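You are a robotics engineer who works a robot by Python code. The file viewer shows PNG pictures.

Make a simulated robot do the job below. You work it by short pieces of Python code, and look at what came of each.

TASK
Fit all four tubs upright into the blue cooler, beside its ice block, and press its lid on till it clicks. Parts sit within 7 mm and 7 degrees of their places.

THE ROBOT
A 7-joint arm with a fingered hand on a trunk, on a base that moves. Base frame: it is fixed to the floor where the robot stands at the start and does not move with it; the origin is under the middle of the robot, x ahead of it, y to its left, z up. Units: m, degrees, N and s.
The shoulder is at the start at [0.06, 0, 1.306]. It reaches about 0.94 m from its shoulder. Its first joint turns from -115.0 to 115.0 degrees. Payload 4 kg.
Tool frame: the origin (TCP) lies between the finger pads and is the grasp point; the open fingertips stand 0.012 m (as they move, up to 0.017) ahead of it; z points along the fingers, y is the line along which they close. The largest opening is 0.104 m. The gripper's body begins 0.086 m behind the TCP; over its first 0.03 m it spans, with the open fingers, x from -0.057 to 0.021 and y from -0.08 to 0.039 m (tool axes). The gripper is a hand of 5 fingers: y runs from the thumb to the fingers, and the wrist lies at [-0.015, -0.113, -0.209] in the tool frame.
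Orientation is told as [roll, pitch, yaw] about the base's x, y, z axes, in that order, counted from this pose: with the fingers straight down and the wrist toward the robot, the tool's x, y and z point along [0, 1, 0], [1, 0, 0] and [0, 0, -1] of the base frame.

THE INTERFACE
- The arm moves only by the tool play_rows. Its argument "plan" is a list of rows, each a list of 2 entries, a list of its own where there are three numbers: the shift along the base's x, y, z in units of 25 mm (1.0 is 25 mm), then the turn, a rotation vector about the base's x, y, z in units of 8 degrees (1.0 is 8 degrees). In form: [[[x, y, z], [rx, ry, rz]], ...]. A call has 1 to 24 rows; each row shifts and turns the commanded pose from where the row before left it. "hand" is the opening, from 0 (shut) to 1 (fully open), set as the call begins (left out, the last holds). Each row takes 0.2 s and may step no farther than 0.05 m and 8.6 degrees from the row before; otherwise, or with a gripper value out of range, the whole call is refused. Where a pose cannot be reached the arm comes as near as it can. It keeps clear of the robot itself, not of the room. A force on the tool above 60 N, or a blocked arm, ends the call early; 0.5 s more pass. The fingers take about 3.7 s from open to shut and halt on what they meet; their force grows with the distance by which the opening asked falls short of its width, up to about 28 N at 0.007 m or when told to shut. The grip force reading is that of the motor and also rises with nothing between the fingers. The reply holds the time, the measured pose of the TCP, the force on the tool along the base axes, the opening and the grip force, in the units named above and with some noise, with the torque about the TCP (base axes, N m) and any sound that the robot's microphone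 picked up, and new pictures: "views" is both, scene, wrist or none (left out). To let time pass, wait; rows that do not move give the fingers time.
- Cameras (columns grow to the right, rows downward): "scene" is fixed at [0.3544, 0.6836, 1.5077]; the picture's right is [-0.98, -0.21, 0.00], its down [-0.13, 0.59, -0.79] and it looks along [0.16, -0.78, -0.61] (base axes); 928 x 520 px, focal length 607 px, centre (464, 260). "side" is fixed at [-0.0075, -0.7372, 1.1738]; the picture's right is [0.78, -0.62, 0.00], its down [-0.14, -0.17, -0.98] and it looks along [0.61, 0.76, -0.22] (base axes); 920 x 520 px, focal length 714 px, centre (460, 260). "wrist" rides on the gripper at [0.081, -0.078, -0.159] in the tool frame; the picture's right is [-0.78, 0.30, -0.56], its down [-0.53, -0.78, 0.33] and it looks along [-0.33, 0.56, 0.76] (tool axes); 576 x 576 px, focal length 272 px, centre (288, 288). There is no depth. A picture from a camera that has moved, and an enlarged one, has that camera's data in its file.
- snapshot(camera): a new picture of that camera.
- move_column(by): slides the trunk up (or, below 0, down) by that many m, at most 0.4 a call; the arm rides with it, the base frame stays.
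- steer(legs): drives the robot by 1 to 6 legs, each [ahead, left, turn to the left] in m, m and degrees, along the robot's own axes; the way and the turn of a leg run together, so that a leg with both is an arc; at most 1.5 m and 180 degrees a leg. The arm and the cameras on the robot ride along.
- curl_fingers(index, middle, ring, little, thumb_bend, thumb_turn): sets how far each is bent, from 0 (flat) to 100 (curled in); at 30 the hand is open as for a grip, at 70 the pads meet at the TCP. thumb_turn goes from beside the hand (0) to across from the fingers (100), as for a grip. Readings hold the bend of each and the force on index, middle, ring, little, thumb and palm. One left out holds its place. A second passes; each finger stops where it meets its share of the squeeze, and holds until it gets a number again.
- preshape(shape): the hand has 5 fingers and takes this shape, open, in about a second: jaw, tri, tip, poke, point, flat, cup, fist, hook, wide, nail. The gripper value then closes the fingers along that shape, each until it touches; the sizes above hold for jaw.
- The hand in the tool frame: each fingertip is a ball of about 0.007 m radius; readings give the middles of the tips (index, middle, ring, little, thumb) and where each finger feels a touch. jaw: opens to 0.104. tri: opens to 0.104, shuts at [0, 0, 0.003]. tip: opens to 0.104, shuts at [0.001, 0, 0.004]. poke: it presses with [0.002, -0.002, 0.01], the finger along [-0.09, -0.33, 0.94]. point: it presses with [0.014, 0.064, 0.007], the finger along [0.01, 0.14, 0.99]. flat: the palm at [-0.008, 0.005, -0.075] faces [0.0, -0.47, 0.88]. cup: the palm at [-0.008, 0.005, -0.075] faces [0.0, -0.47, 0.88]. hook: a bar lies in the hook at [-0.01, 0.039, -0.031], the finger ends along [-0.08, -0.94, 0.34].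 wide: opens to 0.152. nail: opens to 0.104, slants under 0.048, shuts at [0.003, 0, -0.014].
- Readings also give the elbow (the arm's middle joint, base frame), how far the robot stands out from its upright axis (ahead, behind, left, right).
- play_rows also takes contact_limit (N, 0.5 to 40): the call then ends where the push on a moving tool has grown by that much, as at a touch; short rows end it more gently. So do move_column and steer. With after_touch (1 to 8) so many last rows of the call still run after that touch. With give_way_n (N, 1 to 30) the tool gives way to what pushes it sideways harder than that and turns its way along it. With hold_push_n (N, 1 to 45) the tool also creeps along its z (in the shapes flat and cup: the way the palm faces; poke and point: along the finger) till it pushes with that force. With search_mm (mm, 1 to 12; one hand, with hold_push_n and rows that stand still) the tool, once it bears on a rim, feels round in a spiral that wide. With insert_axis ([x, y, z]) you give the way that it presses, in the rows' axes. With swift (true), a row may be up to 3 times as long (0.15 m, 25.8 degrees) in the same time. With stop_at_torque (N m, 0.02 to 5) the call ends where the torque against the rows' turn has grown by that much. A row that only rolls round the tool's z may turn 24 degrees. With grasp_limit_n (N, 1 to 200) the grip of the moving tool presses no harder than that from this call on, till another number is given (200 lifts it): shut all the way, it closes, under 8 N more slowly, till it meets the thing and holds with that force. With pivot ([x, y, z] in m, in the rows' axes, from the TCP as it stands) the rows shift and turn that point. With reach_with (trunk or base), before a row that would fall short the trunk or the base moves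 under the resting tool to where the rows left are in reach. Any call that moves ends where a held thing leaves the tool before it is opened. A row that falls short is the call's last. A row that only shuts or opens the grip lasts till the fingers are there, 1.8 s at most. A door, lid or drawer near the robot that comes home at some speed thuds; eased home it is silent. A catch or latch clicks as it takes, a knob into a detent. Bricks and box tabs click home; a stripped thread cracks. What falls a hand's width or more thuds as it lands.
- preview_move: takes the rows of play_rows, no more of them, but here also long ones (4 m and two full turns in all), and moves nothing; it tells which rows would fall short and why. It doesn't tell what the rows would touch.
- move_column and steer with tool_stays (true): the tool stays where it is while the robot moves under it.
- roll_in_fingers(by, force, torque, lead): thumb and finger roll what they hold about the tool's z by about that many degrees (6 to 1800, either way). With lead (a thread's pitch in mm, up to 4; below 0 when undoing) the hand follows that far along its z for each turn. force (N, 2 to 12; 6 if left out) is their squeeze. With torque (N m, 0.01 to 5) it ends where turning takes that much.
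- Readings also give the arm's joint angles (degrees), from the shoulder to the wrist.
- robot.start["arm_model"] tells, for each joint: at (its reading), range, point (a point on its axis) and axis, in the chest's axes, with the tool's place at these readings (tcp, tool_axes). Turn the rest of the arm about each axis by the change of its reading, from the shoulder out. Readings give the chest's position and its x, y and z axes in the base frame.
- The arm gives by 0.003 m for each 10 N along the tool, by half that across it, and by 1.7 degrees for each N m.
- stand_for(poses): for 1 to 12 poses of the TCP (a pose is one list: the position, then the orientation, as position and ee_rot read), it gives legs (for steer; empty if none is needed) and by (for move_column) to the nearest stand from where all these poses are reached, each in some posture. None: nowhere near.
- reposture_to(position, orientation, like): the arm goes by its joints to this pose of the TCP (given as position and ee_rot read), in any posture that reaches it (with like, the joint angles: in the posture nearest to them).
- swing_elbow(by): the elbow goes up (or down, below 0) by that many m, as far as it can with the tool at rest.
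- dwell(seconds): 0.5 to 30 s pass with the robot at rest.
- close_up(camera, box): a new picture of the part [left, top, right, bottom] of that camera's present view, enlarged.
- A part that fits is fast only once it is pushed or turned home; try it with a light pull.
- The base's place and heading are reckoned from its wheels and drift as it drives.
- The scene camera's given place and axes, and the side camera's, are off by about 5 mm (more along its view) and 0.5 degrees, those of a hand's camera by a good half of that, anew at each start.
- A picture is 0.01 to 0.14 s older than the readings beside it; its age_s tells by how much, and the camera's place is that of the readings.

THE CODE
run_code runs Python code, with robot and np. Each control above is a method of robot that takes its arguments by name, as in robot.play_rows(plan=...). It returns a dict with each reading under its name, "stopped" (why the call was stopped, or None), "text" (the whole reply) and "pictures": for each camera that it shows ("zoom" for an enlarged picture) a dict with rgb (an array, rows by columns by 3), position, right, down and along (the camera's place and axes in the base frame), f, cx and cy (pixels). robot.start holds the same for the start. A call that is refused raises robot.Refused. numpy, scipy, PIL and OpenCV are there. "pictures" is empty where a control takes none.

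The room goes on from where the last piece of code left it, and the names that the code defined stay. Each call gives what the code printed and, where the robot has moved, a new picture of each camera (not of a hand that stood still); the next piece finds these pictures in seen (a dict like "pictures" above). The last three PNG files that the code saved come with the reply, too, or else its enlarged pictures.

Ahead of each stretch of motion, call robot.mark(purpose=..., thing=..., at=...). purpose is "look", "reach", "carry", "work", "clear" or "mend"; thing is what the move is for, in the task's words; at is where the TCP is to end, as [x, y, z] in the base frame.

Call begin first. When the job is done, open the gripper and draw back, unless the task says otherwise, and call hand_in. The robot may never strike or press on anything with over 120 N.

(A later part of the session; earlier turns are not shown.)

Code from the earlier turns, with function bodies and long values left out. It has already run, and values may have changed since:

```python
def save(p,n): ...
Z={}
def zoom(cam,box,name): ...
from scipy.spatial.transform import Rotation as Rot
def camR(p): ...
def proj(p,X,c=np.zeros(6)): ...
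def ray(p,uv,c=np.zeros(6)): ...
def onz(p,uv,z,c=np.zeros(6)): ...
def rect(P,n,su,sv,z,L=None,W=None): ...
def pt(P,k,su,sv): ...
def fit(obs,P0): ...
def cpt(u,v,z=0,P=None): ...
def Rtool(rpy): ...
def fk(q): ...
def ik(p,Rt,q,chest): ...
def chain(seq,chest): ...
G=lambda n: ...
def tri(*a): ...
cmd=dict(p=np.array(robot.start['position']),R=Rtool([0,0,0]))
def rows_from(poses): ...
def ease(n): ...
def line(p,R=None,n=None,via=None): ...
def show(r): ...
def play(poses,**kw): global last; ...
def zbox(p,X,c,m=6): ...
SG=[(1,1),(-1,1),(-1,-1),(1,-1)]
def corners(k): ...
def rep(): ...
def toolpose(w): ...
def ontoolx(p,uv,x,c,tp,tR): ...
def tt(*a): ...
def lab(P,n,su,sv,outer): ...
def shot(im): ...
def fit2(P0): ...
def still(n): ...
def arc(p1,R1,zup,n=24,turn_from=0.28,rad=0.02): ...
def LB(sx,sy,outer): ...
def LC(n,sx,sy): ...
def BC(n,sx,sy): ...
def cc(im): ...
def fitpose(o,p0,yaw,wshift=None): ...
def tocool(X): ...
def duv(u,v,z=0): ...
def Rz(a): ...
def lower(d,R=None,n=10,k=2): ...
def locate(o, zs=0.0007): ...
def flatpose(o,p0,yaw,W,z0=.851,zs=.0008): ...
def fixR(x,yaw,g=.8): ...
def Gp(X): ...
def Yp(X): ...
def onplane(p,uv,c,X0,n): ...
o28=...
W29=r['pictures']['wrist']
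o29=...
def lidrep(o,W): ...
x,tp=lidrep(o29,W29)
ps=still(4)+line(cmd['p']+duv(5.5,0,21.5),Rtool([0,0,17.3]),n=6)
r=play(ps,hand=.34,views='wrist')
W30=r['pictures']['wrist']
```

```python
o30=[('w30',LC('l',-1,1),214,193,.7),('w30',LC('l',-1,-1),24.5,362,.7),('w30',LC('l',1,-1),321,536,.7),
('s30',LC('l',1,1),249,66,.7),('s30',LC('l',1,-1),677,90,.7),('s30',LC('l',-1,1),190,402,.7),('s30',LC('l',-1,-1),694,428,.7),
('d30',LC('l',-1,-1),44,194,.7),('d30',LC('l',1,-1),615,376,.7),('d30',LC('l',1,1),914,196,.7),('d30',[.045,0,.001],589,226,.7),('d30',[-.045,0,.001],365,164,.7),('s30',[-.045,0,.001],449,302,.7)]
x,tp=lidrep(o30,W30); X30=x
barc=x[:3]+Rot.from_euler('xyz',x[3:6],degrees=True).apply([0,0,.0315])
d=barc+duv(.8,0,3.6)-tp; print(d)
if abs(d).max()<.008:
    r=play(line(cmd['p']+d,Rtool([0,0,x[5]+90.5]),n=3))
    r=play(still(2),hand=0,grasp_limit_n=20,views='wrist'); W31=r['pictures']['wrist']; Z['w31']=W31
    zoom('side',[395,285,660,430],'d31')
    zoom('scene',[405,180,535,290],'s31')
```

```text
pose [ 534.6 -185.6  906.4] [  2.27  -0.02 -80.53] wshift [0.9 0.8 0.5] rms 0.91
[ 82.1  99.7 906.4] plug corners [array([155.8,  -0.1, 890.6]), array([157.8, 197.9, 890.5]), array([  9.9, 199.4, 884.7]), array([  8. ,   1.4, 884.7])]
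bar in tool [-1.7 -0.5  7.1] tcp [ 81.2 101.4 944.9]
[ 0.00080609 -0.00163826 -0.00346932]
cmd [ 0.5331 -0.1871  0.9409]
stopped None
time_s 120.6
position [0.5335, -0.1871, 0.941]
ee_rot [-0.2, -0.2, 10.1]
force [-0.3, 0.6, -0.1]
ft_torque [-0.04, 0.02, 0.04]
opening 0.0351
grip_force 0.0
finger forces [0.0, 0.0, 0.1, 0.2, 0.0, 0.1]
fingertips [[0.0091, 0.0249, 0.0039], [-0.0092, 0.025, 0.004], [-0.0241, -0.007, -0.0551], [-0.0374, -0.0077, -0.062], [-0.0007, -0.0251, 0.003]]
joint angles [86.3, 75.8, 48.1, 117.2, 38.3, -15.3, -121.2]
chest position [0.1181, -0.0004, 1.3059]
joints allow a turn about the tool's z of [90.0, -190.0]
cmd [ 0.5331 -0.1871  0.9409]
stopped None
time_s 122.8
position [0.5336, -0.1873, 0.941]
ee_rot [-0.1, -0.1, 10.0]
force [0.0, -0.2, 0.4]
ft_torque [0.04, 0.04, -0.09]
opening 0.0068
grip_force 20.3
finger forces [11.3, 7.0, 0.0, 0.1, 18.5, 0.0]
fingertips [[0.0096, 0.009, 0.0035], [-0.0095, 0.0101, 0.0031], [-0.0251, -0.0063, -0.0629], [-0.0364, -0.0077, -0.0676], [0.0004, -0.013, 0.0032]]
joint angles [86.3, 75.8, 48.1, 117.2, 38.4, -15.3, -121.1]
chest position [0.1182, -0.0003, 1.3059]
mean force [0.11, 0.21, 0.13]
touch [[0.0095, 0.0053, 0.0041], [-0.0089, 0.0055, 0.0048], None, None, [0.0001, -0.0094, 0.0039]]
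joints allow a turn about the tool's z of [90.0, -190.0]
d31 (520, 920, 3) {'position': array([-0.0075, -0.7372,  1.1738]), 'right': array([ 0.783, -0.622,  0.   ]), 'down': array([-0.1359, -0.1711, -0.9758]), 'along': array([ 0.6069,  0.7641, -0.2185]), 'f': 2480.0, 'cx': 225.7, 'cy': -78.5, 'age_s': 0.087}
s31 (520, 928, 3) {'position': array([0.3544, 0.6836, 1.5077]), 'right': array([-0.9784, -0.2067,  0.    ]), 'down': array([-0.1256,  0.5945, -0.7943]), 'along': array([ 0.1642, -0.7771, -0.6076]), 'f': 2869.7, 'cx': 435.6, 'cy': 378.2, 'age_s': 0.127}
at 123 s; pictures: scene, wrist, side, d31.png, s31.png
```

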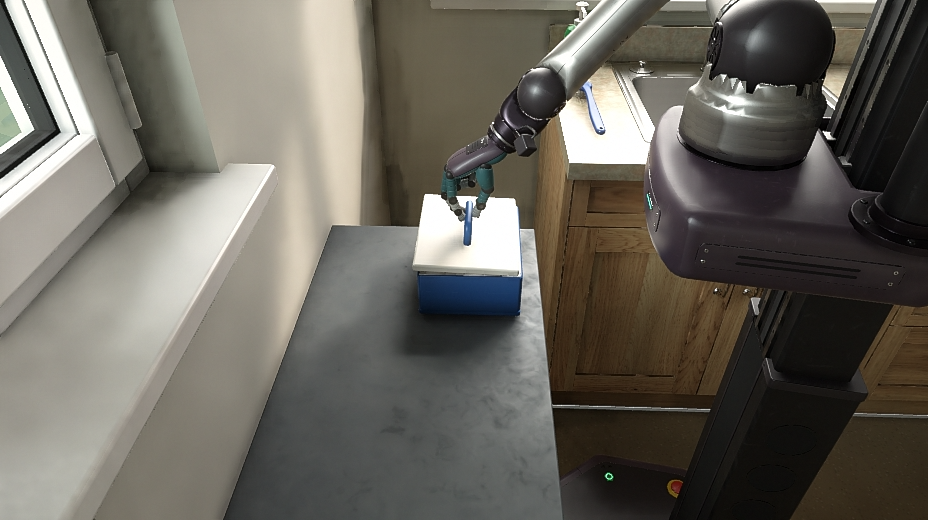

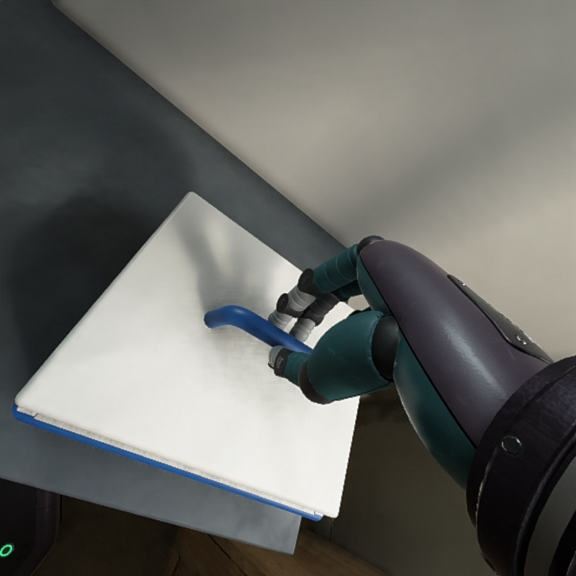

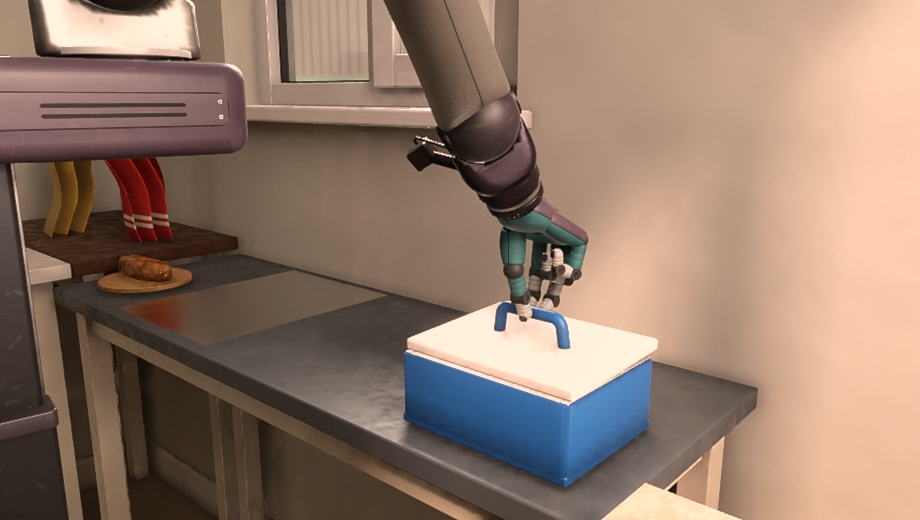

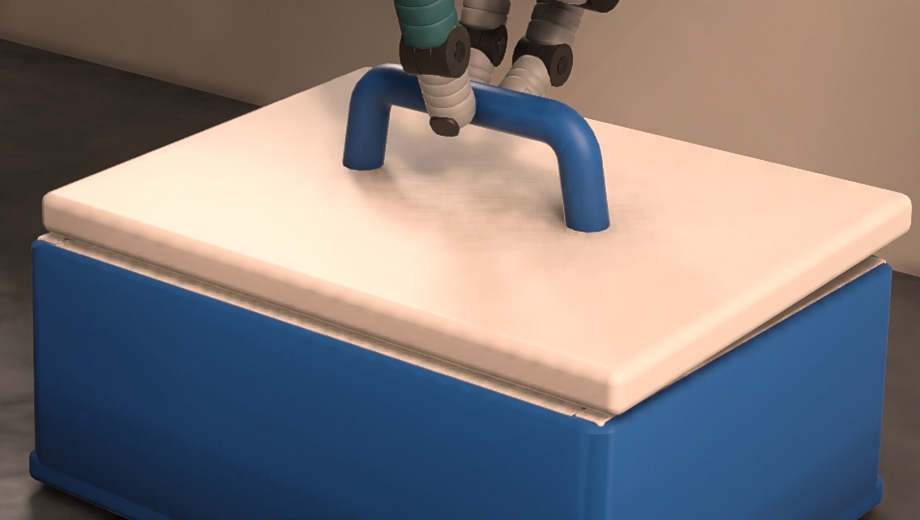

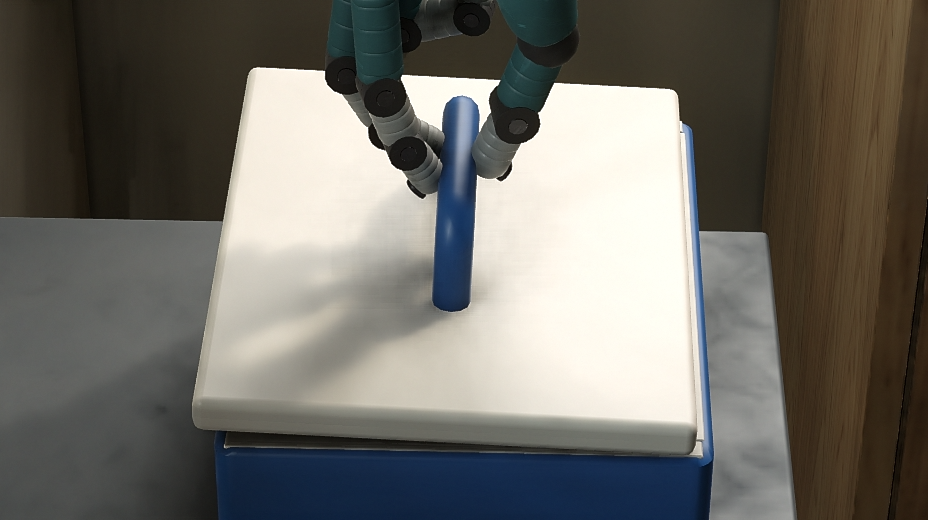

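```python
Rn=fixR(X30,-80.15,1.0); rv=Rot.from_matrix(Rn@cmd['R'].T).as_rotvec()
way=[(-.5,.2,1.2,0),(-2.5,.6,2,.1),(-4.7,.7,2,.25),(-5.4,.7,1.5,.5),(-5.1,.7,.3,.75),(-4.8,.7,-1,.95),(-4.8,.7,-1.9,1),(-4.8,.7,-2.5,1)]
ps=[(cmd['p']+duv(*w[:3]),Rot.from_rotvec(rv*w[3]).as_matrix()@cmd['R']) for w in way]
r=play(ps,contact_limit=7,views='wrist'); W32=r['pictures']['wrist']; Z['w32']=W32
zoom('side',[395,285,660,430],'d32')
zoom('scene',[405,180,535,290],'s32')
```

```text
cmd [ 0.5283 -0.1872  0.9384]
stopped None
time_s 124.7
position [0.5288, -0.1868, 0.9392]
ee_rot [0.1, 2.0, 10.4]
force [-1.3, 0.3, 4.1]
ft_torque [0.01, 0.03, -0.05]
opening 0.0069
grip_force 19.5
finger forces [9.9, 8.0, 0.0, 0.1, 19.6, 0.0]
fingertips [[0.009, 0.009, 0.0041], [-0.0085, 0.0093, 0.0033], [-0.0251, -0.0037, -0.0664], [-0.0371, -0.005, -0.0694], [0.0006, -0.014, 0.0028]]
joint angles [84.1, 73.6, 46.3, 116.8, 42.1, -14.2, -122.4]
chest position [0.117, -0.0004, 1.3071]
touch [[0.0086, 0.0051, 0.0042], [-0.0081, 0.0051, 0.0044], None, None, [0.0004, -0.0097, 0.0033]]
joints allow a turn about the tool's z of [250.0, -190.0]
d32 (520, 920, 3) {'position': array([-0.0075, -0.7372,  1.1738]), 'right': array([ 0.783, -0.622,  0.   ]), 'down': array([-0.1359, -0.1711, -0.9758]), 'along': array([ 0.6069,  0.7641, -0.2185]), 'f': 2480.0, 'cx': 225.7, 'cy': -78.5, 'age_s': 0.073}
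s32 (520, 928, 3) {'position': array([0.3544, 0.6836, 1.5077]), 'right': array([-0.9784, -0.2067,  0.    ]), 'down': array([-0.1256,  0.5945, -0.7943]), 'along': array([ 0.1642, -0.7771, -0.6076]), 'f': 2869.7, 'cx': 435.6, 'cy': 378.2, 'age_s': 0.113}
at 125 s; pictures: scene, wrist, side, d32.png, s32.png
```

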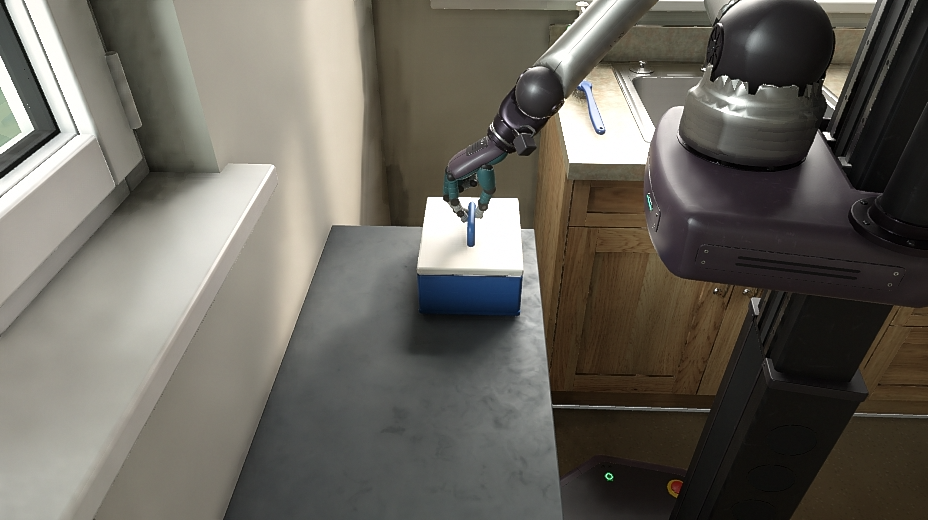

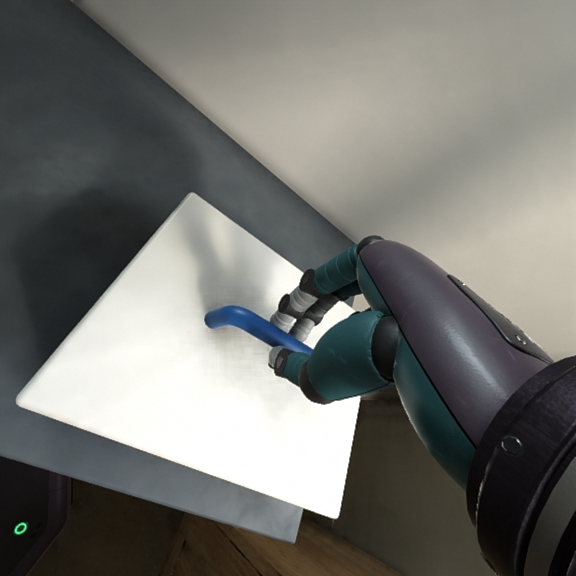

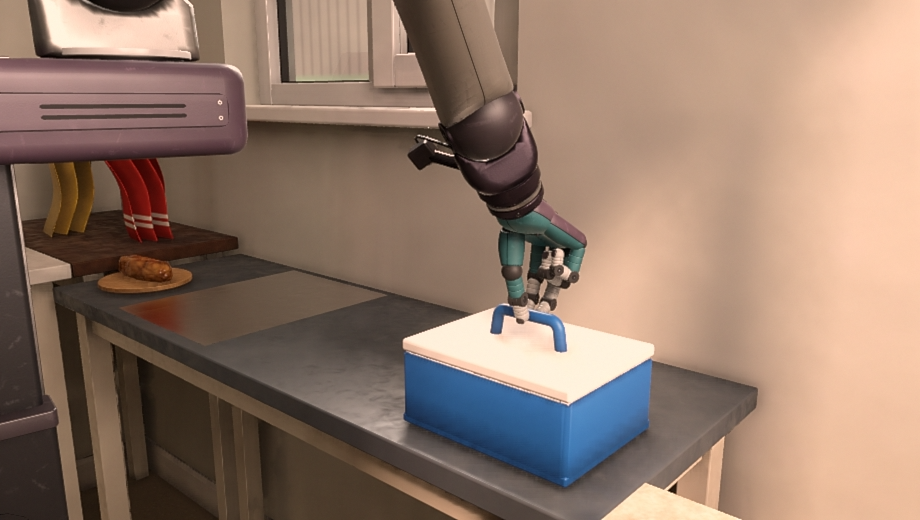

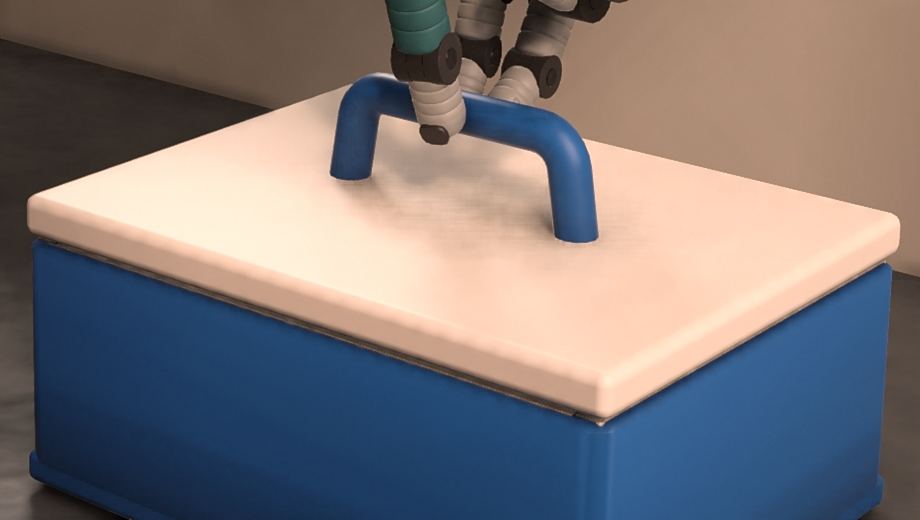

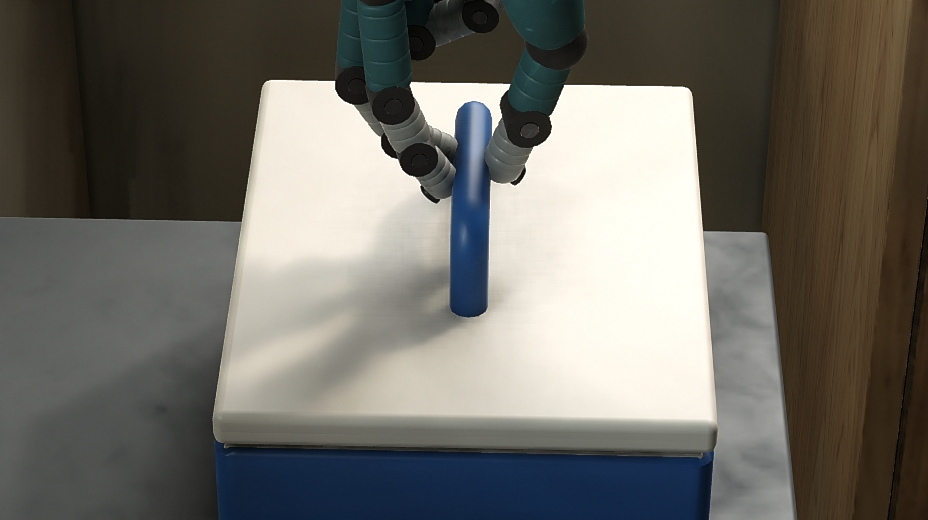

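```python
robot.mark(purpose='work',thing='cooler lid',at=[.528,-.186,.911])
ps=still(2)+line([.5278,-.1868,.918],Rtool([0,-.8,10.2]),n=6)
p1,R1=ps[-1]
ps+=[(p1-[0,0,.0012*(i+1)],R1) for i in range(15)]
r=play(ps,hand=.36,contact_limit=28,views='wrist'); print(r['text'])
zoom('side',[395,285,660,430],'d33')
zoom('scene',[405,180,535,290],'s33')
```

```text
cmd [ 0.5294 -0.1862  0.9163]
stopped stopped in row 20: the force on the tool changed by as much as was asked; the commanded pose now lies on the row's line, as far along as the tool got
time_s 130.9
position [0.5294, -0.1862, 0.9163]
ee_rot [0.2, -0.1, 10.0]
force [0.1, -0.3, 1.5]
ft_torque [-0.01, 0.12, 0.05]
opening 0.0376
grip_force 0.0
finger forces [0.0, 0.0, 0.0, 0.0, 2.8, 0.0]
fingertips [[0.0095, 0.0248, 0.0044], [-0.009, 0.0259, 0.0032], [-0.025, -0.0066, -0.0569], [-0.0358, -0.0086, -0.0622], [0.001, -0.0262, 0.0025]]
joint angles [87.3, 80.5, 47.1, 115.6, 34.9, -16.1, -121.9]
chest position [0.1169, -0.0008, 1.3067]
touch [None, None, None, None, [0.0057, -0.0299, 0.0123]]
joints allow a turn about the tool's z of [60.0, -190.0]
heard snap
stopped in row 20 the force on the tool changed by as much as was asked; the commanded pose now lies on the row's line, as far along as the tool got
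time_s: 130.9
position: [0.5294, -0.1862, 0.9163]
ee_rot: [0.2, -0.1, 10.0]
force: [0.1, -0.3, 1.5]
ft_torque: [-0.01, 0.12, 0.05]
opening: 0.0376
grip_force: 0.0
shape: tri
bend: [56.0, 56.0, 95.0, 96.0, 56.0, 100.0]
finger forces: [0.0, 0.0, 0.0, 0.0, 2.8, 0.0]
fingertips: [[0.0095, 0.0248, 0.0044], [-0.009, 0.0259, 0.0032], [-0.025, -0.0066, -0.0569], [-0.0358, -0.0086, -0.0622], [0.001, -0.0262, 0.0025]]
touch: [-, -, -, -, [0.0057, -0.0299, 0.0123]]
joint angles: [87.3, 80.5, 47.1, 115.6, 34.9, -16.1, -121.9]
elbow: [0.1909, -0.3451, 1.3671]
joints allow a turn about the tool's z of: [60.0, -190.0]
trunk travel left (down, up): [-0.886, 0.104]
robot x, y, heading: [0.1168, -0.0007, 0.2]
stands out: [0.476, 0.276, 0.276, 0.417]
chest position: [0.1169, -0.0008, 1.3067]
chest axes: [[1.0, -0.0008, -0.0003], [0.0008, 1.0, 0.001], [0.0003, -0.001, 1.0]]
heard: snap
stopped in row 20: the force on the tool changed by as much as was asked; the commanded pose now lies on the row's line, as far along as the tool got
d33 (520, 920, 3) {'position': array([-0.0075, -0.7372,  1.1738]), 'right': array([ 0.783, -0.622,  0.   ]), 'down': array([-0.1359, -0.1711, -0.9758]), 'along': array([ 0.6069,  0.7641, -0.2185]), 'f': 2480.0, 'cx': 225.7, 'cy': -78.5, 'age_s': 0.102}
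s33 (520, 928, 3) {'position': array([0.3544, 0.6836, 1.5077]), 'right': array([-0.9784, -0.2067,  0.    ]), 'down': array([-0.1256,  0.5945, -0.7943]), 'along': array([ 0.1642, -0.7771, -0.6076]), 'f': 2869.7, 'cx': 435.6, 'cy': 378.2, 'age_s': 0.076}
at 131 s; pictures: scene, wrist, side, d33.png, s33.png
```

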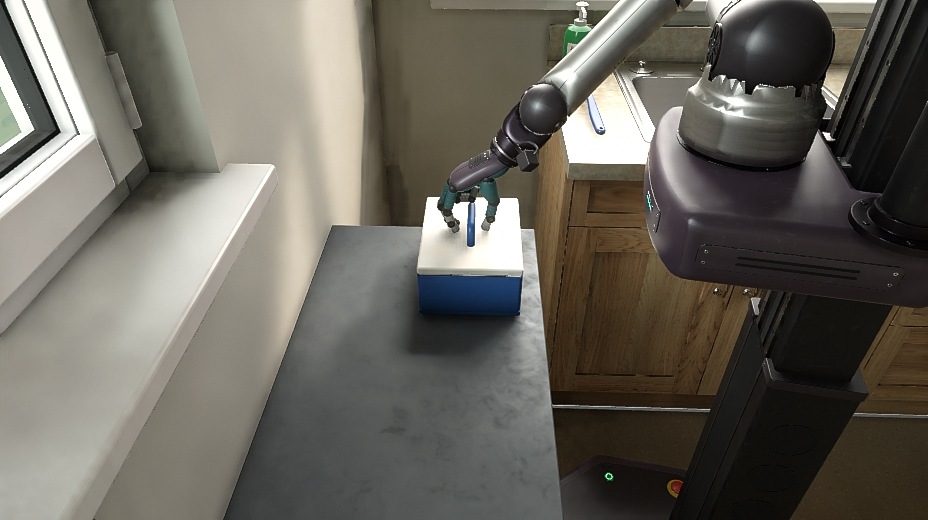

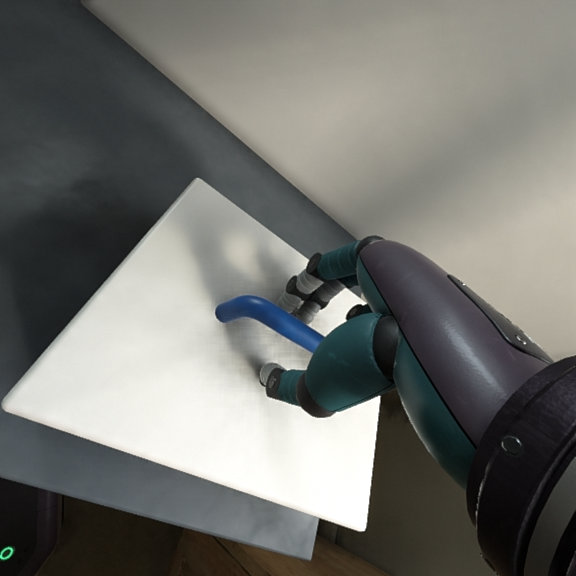

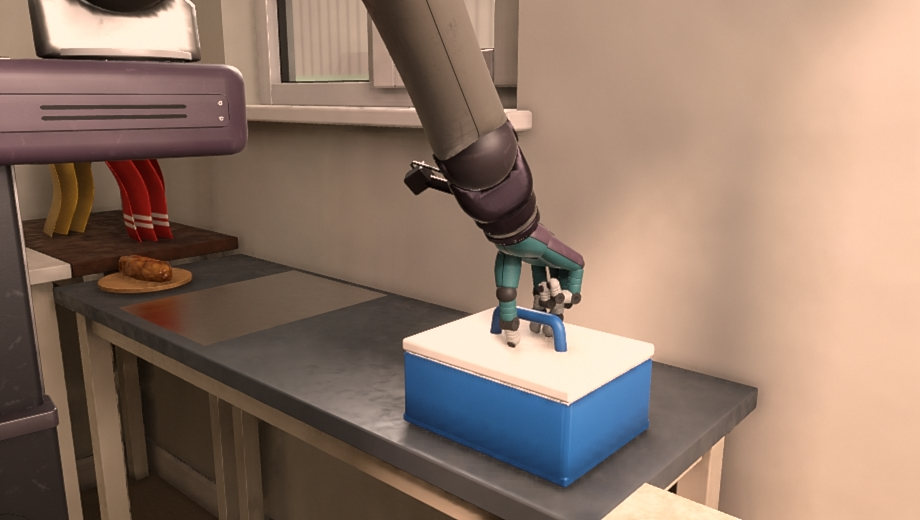

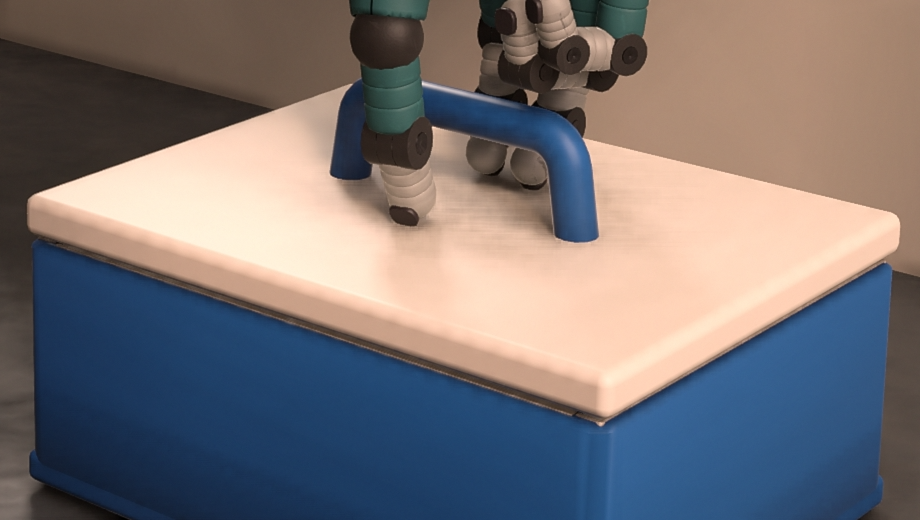

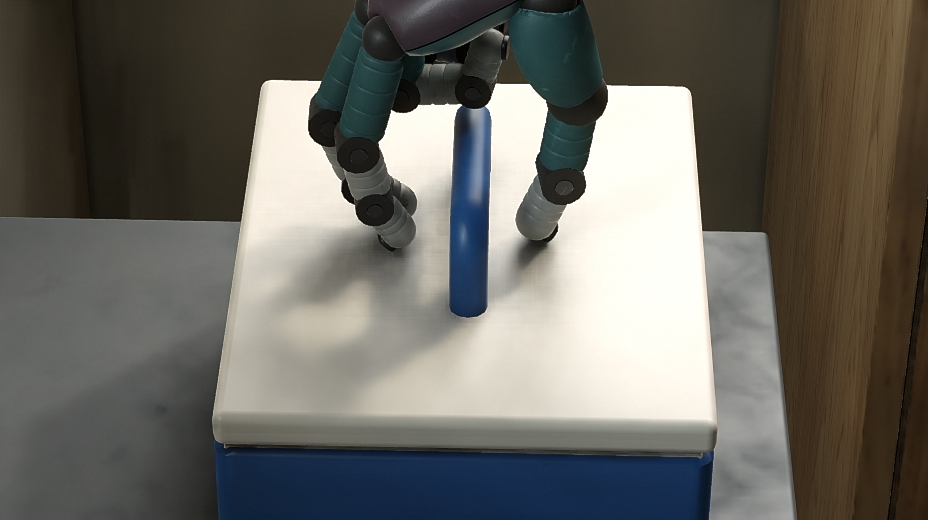

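```python
robot.mark(purpose='work',thing='cooler lid',at=[.5285,-.1865,.941])
r=play(line([.5287,-.1866,.9392],Rtool([0,0,10.2]),n=5))
r=play(still(2),hand=0,grasp_limit_n=14)
p0=cmd['p'].copy()
ps=[(p0+[0,0,z],cmd['R']) for z in (.0007,.0014,.0021,.0021,.0021,.0021,.0021)]
r=play(ps,contact_limit=8,views='wrist')
zoom('side',[395,285,660,430],'d34')
zoom('scene',[405,180,535,290],'s34')
```

```text
cmd [ 0.5287 -0.1866  0.9392]
stopped None
time_s 132.5
position [0.5287, -0.1861, 0.9376]
ee_rot [-0.2, -0.7, 10.1]
force [0.3, -0.3, -0.3]
ft_torque [0.0, 0.03, -0.01]
opening 0.0376
grip_force 0.1
finger forces [0.1, 0.0, 0.0, 0.0, 0.0, 0.0]
fingertips [[0.0095, 0.0248, 0.0044], [-0.009, 0.0259, 0.0032], [-0.025, -0.0066, -0.0569], [-0.0358, -0.0086, -0.0622], [0.0002, -0.0268, 0.003]]
joint angles [88.2, 77.0, 48.2, 118.0, 35.5, -15.5, -120.7]
chest position [0.1173, -0.0007, 1.307]
joints allow a turn about the tool's z of [80.0, -190.0]
cmd [ 0.5287 -0.1866  0.9392]
stopped None
time_s 134.9
position [0.5283, -0.1864, 0.9372]
ee_rot [-0.2, -0.7, 10.1]
force [-1.3, -0.1, 0.1]
ft_torque [-0.01, -0.03, 0.01]
opening 0.0094
grip_force 13.9
finger forces [5.9, 5.7, 0.1, 0.1, 12.7, 0.0]
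fingertips [[0.0086, 0.0124, 0.0039], [-0.0088, 0.0118, 0.004], [-0.0256, -0.0068, -0.0626], [-0.0354, -0.0066, -0.0693], [-0.0003, -0.0122, 0.0036]]
joint angles [88.2, 77.1, 48.1, 118.0, 35.4, -15.5, -120.7]
chest position [0.1171, -0.0007, 1.307]
mean force [-0.3, -0.16, 0.09]
touch [[0.0085, 0.0072, 0.0029], [-0.0087, 0.0072, 0.003], None, None, [-0.0003, -0.006, 0.0029]]
joints allow a turn about the tool's z of [80.0, -190.0]
cmd [ 0.5287 -0.1866  0.9413]
stopped None
time_s 136.5
position [0.5285, -0.1864, 0.938]
ee_rot [-0.2, -0.7, 10.1]
force [-1.4, 0.5, -6.4]
ft_torque [-0.02, 0.04, 0.06]
opening 0.0094
grip_force 14.3
finger forces [5.2, 5.1, 0.0, 0.0, 12.1, 0.0]
fingertips [[0.0086, 0.0124, 0.0039], [-0.0088, 0.0118, 0.004], [-0.0239, -0.0039, -0.0665], [-0.0373, -0.0043, -0.0716], [-0.0003, -0.0122, 0.0036]]
joint angles [88.1, 76.8, 48.1, 118.0, 35.5, -15.5, -120.6]
chest position [0.1174, -0.0008, 1.307]
mean force [-1.56, -0.01, -6.06]
touch [[0.009, 0.0069, 0.0036], [-0.0087, 0.0068, 0.0044], None, None, [-0.0004, -0.0067, 0.0032]]
joints allow a turn about the tool's z of [80.0, -190.0]
d34 (520, 920, 3) {'position': array([-0.0075, -0.7372,  1.1738]), 'right': array([ 0.783, -0.622,  0.   ]), 'down': array([-0.1359, -0.1711, -0.9758]), 'along': array([ 0.6069,  0.7641, -0.2185]), 'f': 2480.0, 'cx': 225.7, 'cy': -78.5, 'age_s': 0.094}
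s34 (520, 928, 3) {'position': array([0.3544, 0.6836, 1.5077]), 'right': array([-0.9784, -0.2067,  0.    ]), 'down': array([-0.1256,  0.5945, -0.7943]), 'along': array([ 0.1642, -0.7771, -0.6076]), 'f': 2869.7, 'cx': 435.6, 'cy': 378.2, 'age_s': 0.067}
at 137 s; pictures: scene, wrist, side, d34.png, s34.png
```

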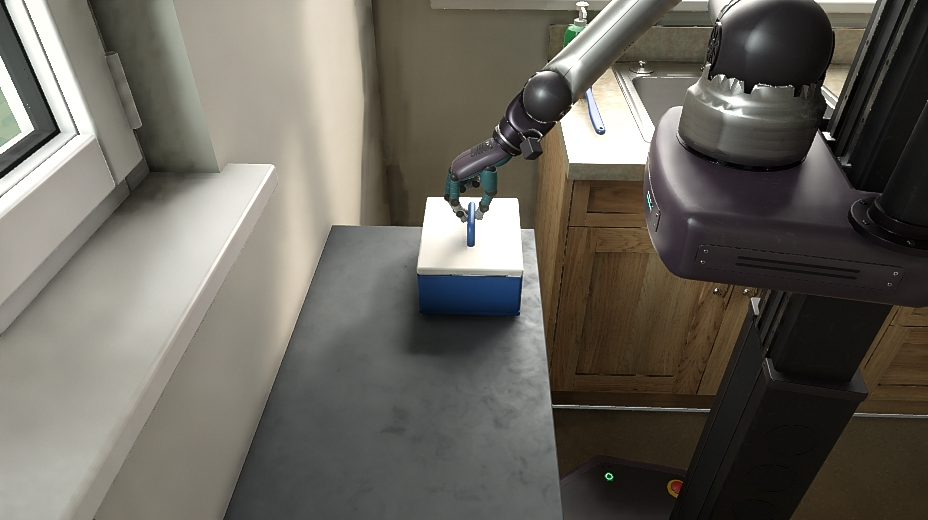

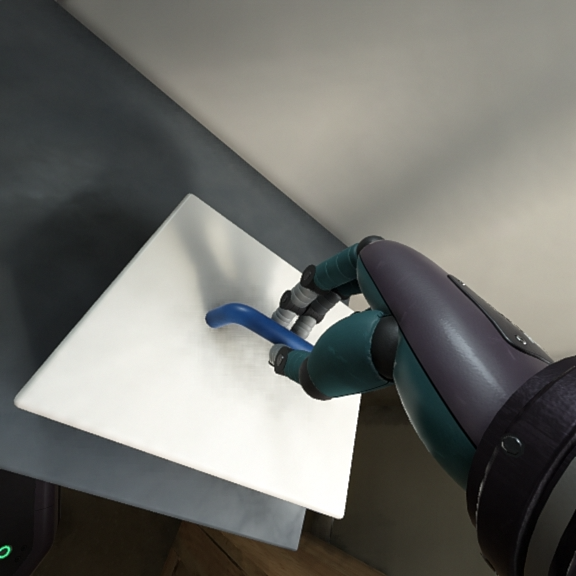

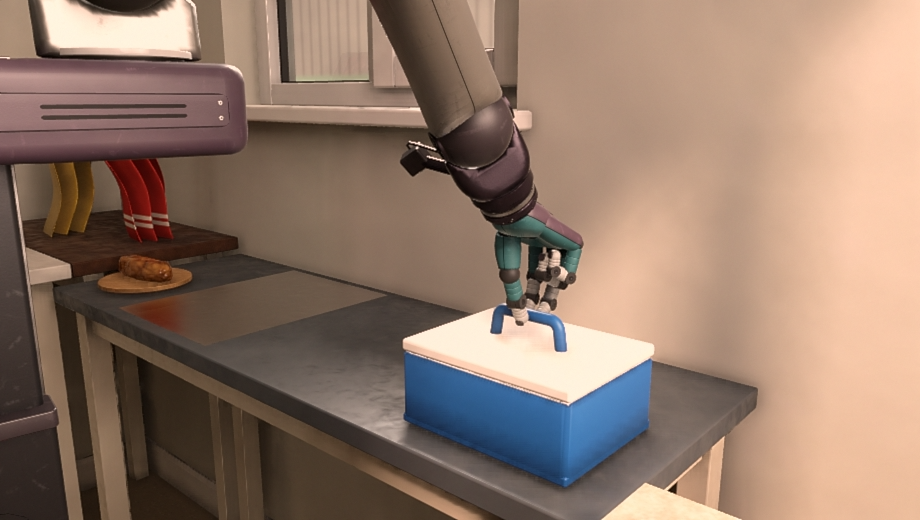

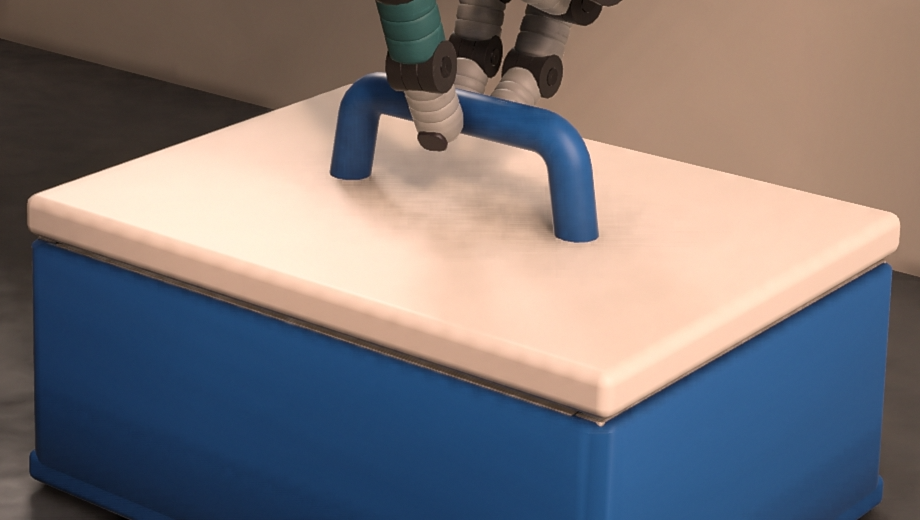

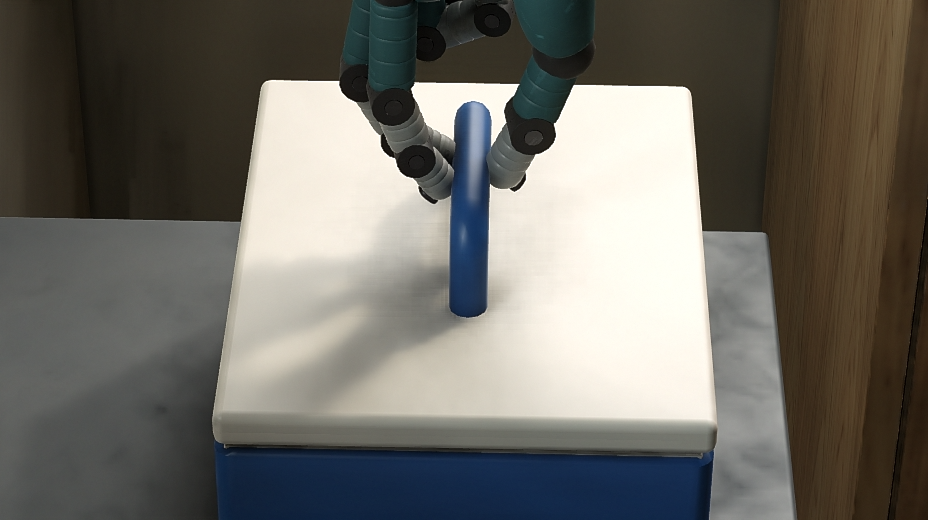

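```python
robot.mark(purpose='clear',thing='cooler lid',at=[.52,-.22,1.07])
ps=still(3)+line([.52,-.22,1.07],n=10,via=cmd['p']+[0,0,.08])
print(robot.preview_move(plan=rows_from(ps))['text'])
r=play(ps,hand=1.0)
zoom('side',[385,290,670,495],'d35')
zoom('scene',[400,185,540,325],'s35')
```

```text
every row is in reach
fingertips at the last pose, as now bent (base frame): [[0.529, -0.209, 1.065], [0.532, -0.227, 1.065], [0.518, -0.245, 1.135], [0.519, -0.257, 1.14], [0.507, -0.222, 1.065]]
cmd [ 0.52 -0.22  1.07]
stopped None
time_s 141.6
position [0.5189, -0.221, 1.0686]
ee_rot [-0.3, -0.7, 10.1]
force [0.1, 0.0, 0.4]
ft_torque [0.0, 0.02, 0.0]
opening 0.1032
grip_force 0.1
finger forces [0.0, 0.1, 0.1, 0.0, 0.0, 0.0]
fingertips [[0.0091, 0.0583, 0.0027], [-0.0093, 0.059, 0.0038], [-0.0249, -0.008, -0.0562], [-0.0365, -0.0075, -0.0619], [0.0004, -0.0601, 0.001]]
joint angles [83.3, 42.8, 41.5, 121.3, 48.3, 9.1, -111.8]
chest position [0.1174, -0.0004, 1.3067]
joints allow a turn about the tool's z of [360.0, -190.0]
d35 (520, 920, 3) {'position': array([-0.0075, -0.7372,  1.1738]), 'right': array([ 0.783, -0.622,  0.   ]), 'down': array([-0.1359, -0.1711, -0.9758]), 'along': array([ 0.6069,  0.7641, -0.2185]), 'f': 1812.0, 'cx': 288.8, 'cy': -76.1, 'age_s': 0.105}
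s35 (520, 928, 3) {'position': array([0.3544, 0.6836, 1.5077]), 'right': array([-0.9784, -0.2067,  0.    ]), 'down': array([-0.1256,  0.5945, -0.7943]), 'along': array([ 0.1642, -0.7771, -0.6076]), 'f': 2254.7, 'cx': 441.7, 'cy': 278.6, 'age_s': 0.078}
at 142 s; pictures: scene, wrist, side, d35.png, s35.png
```

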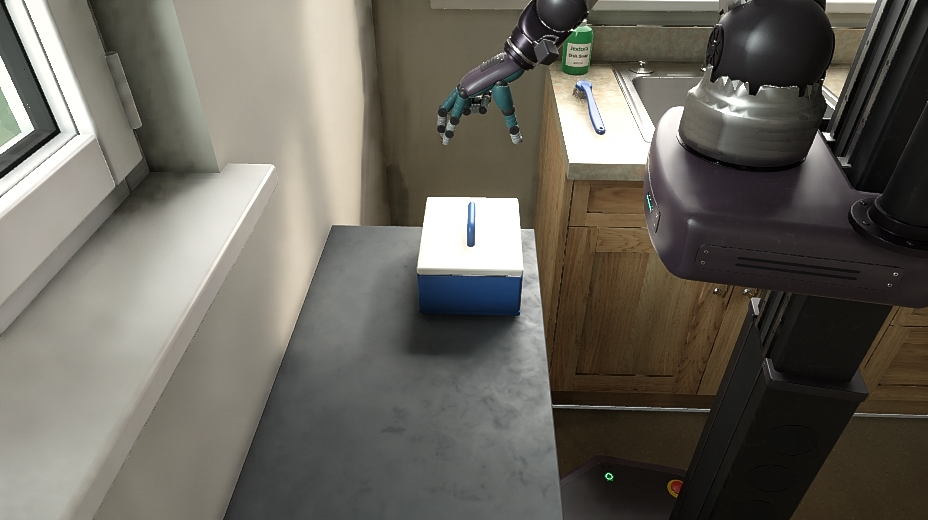

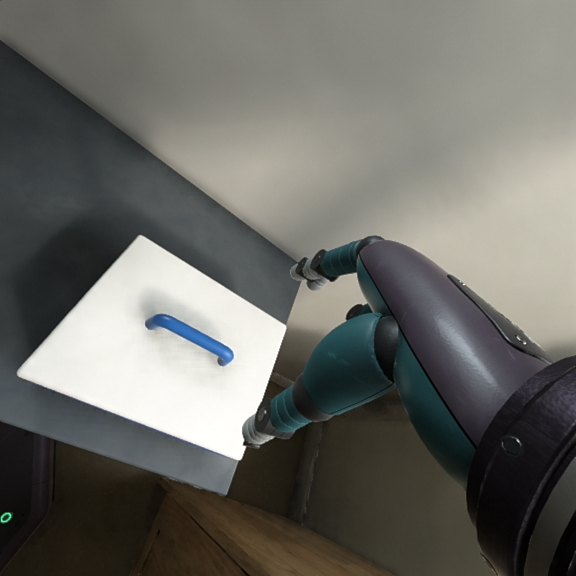

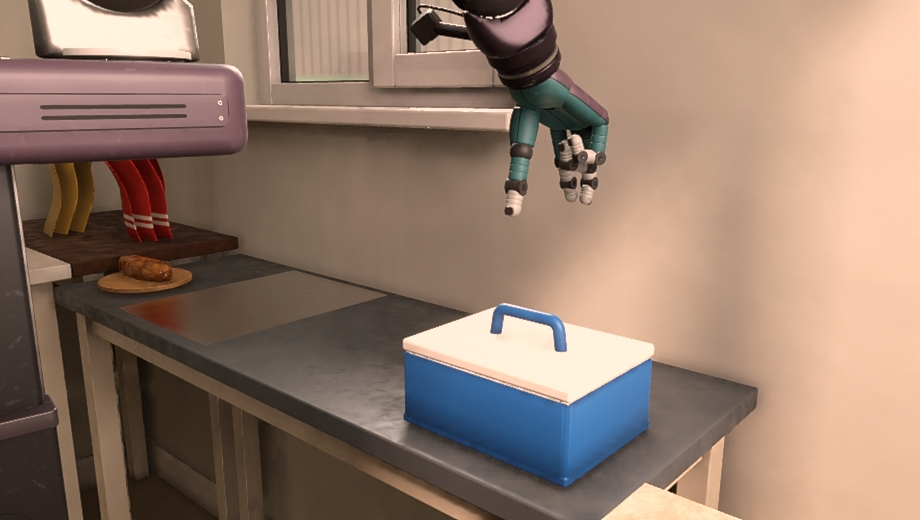

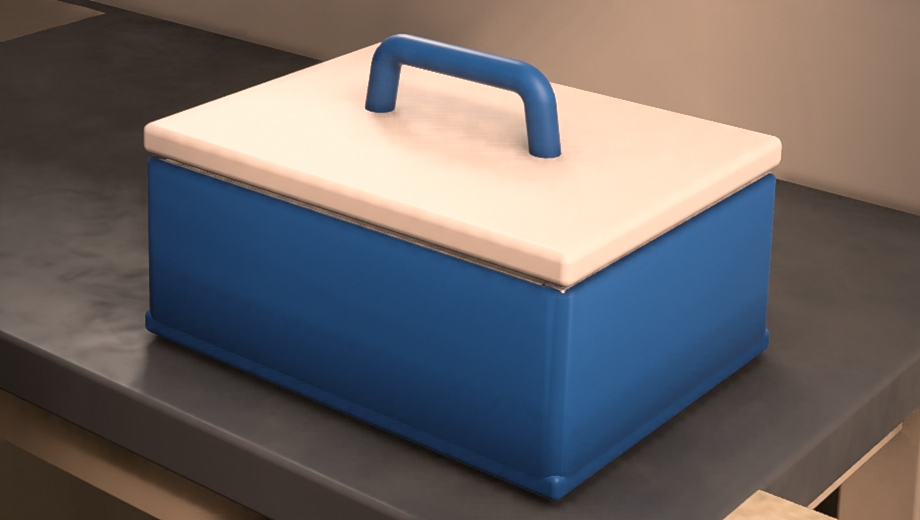

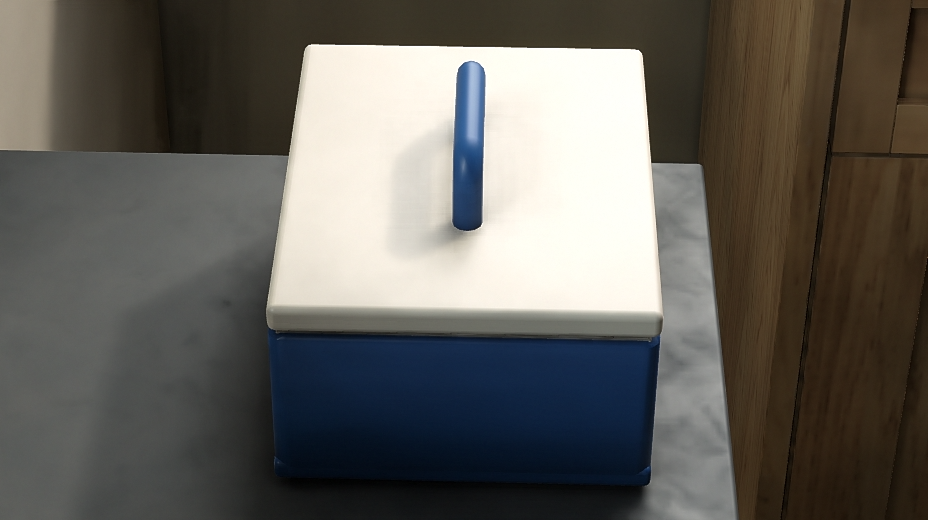

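Request:
hand_in()

```text
Handed in.
```

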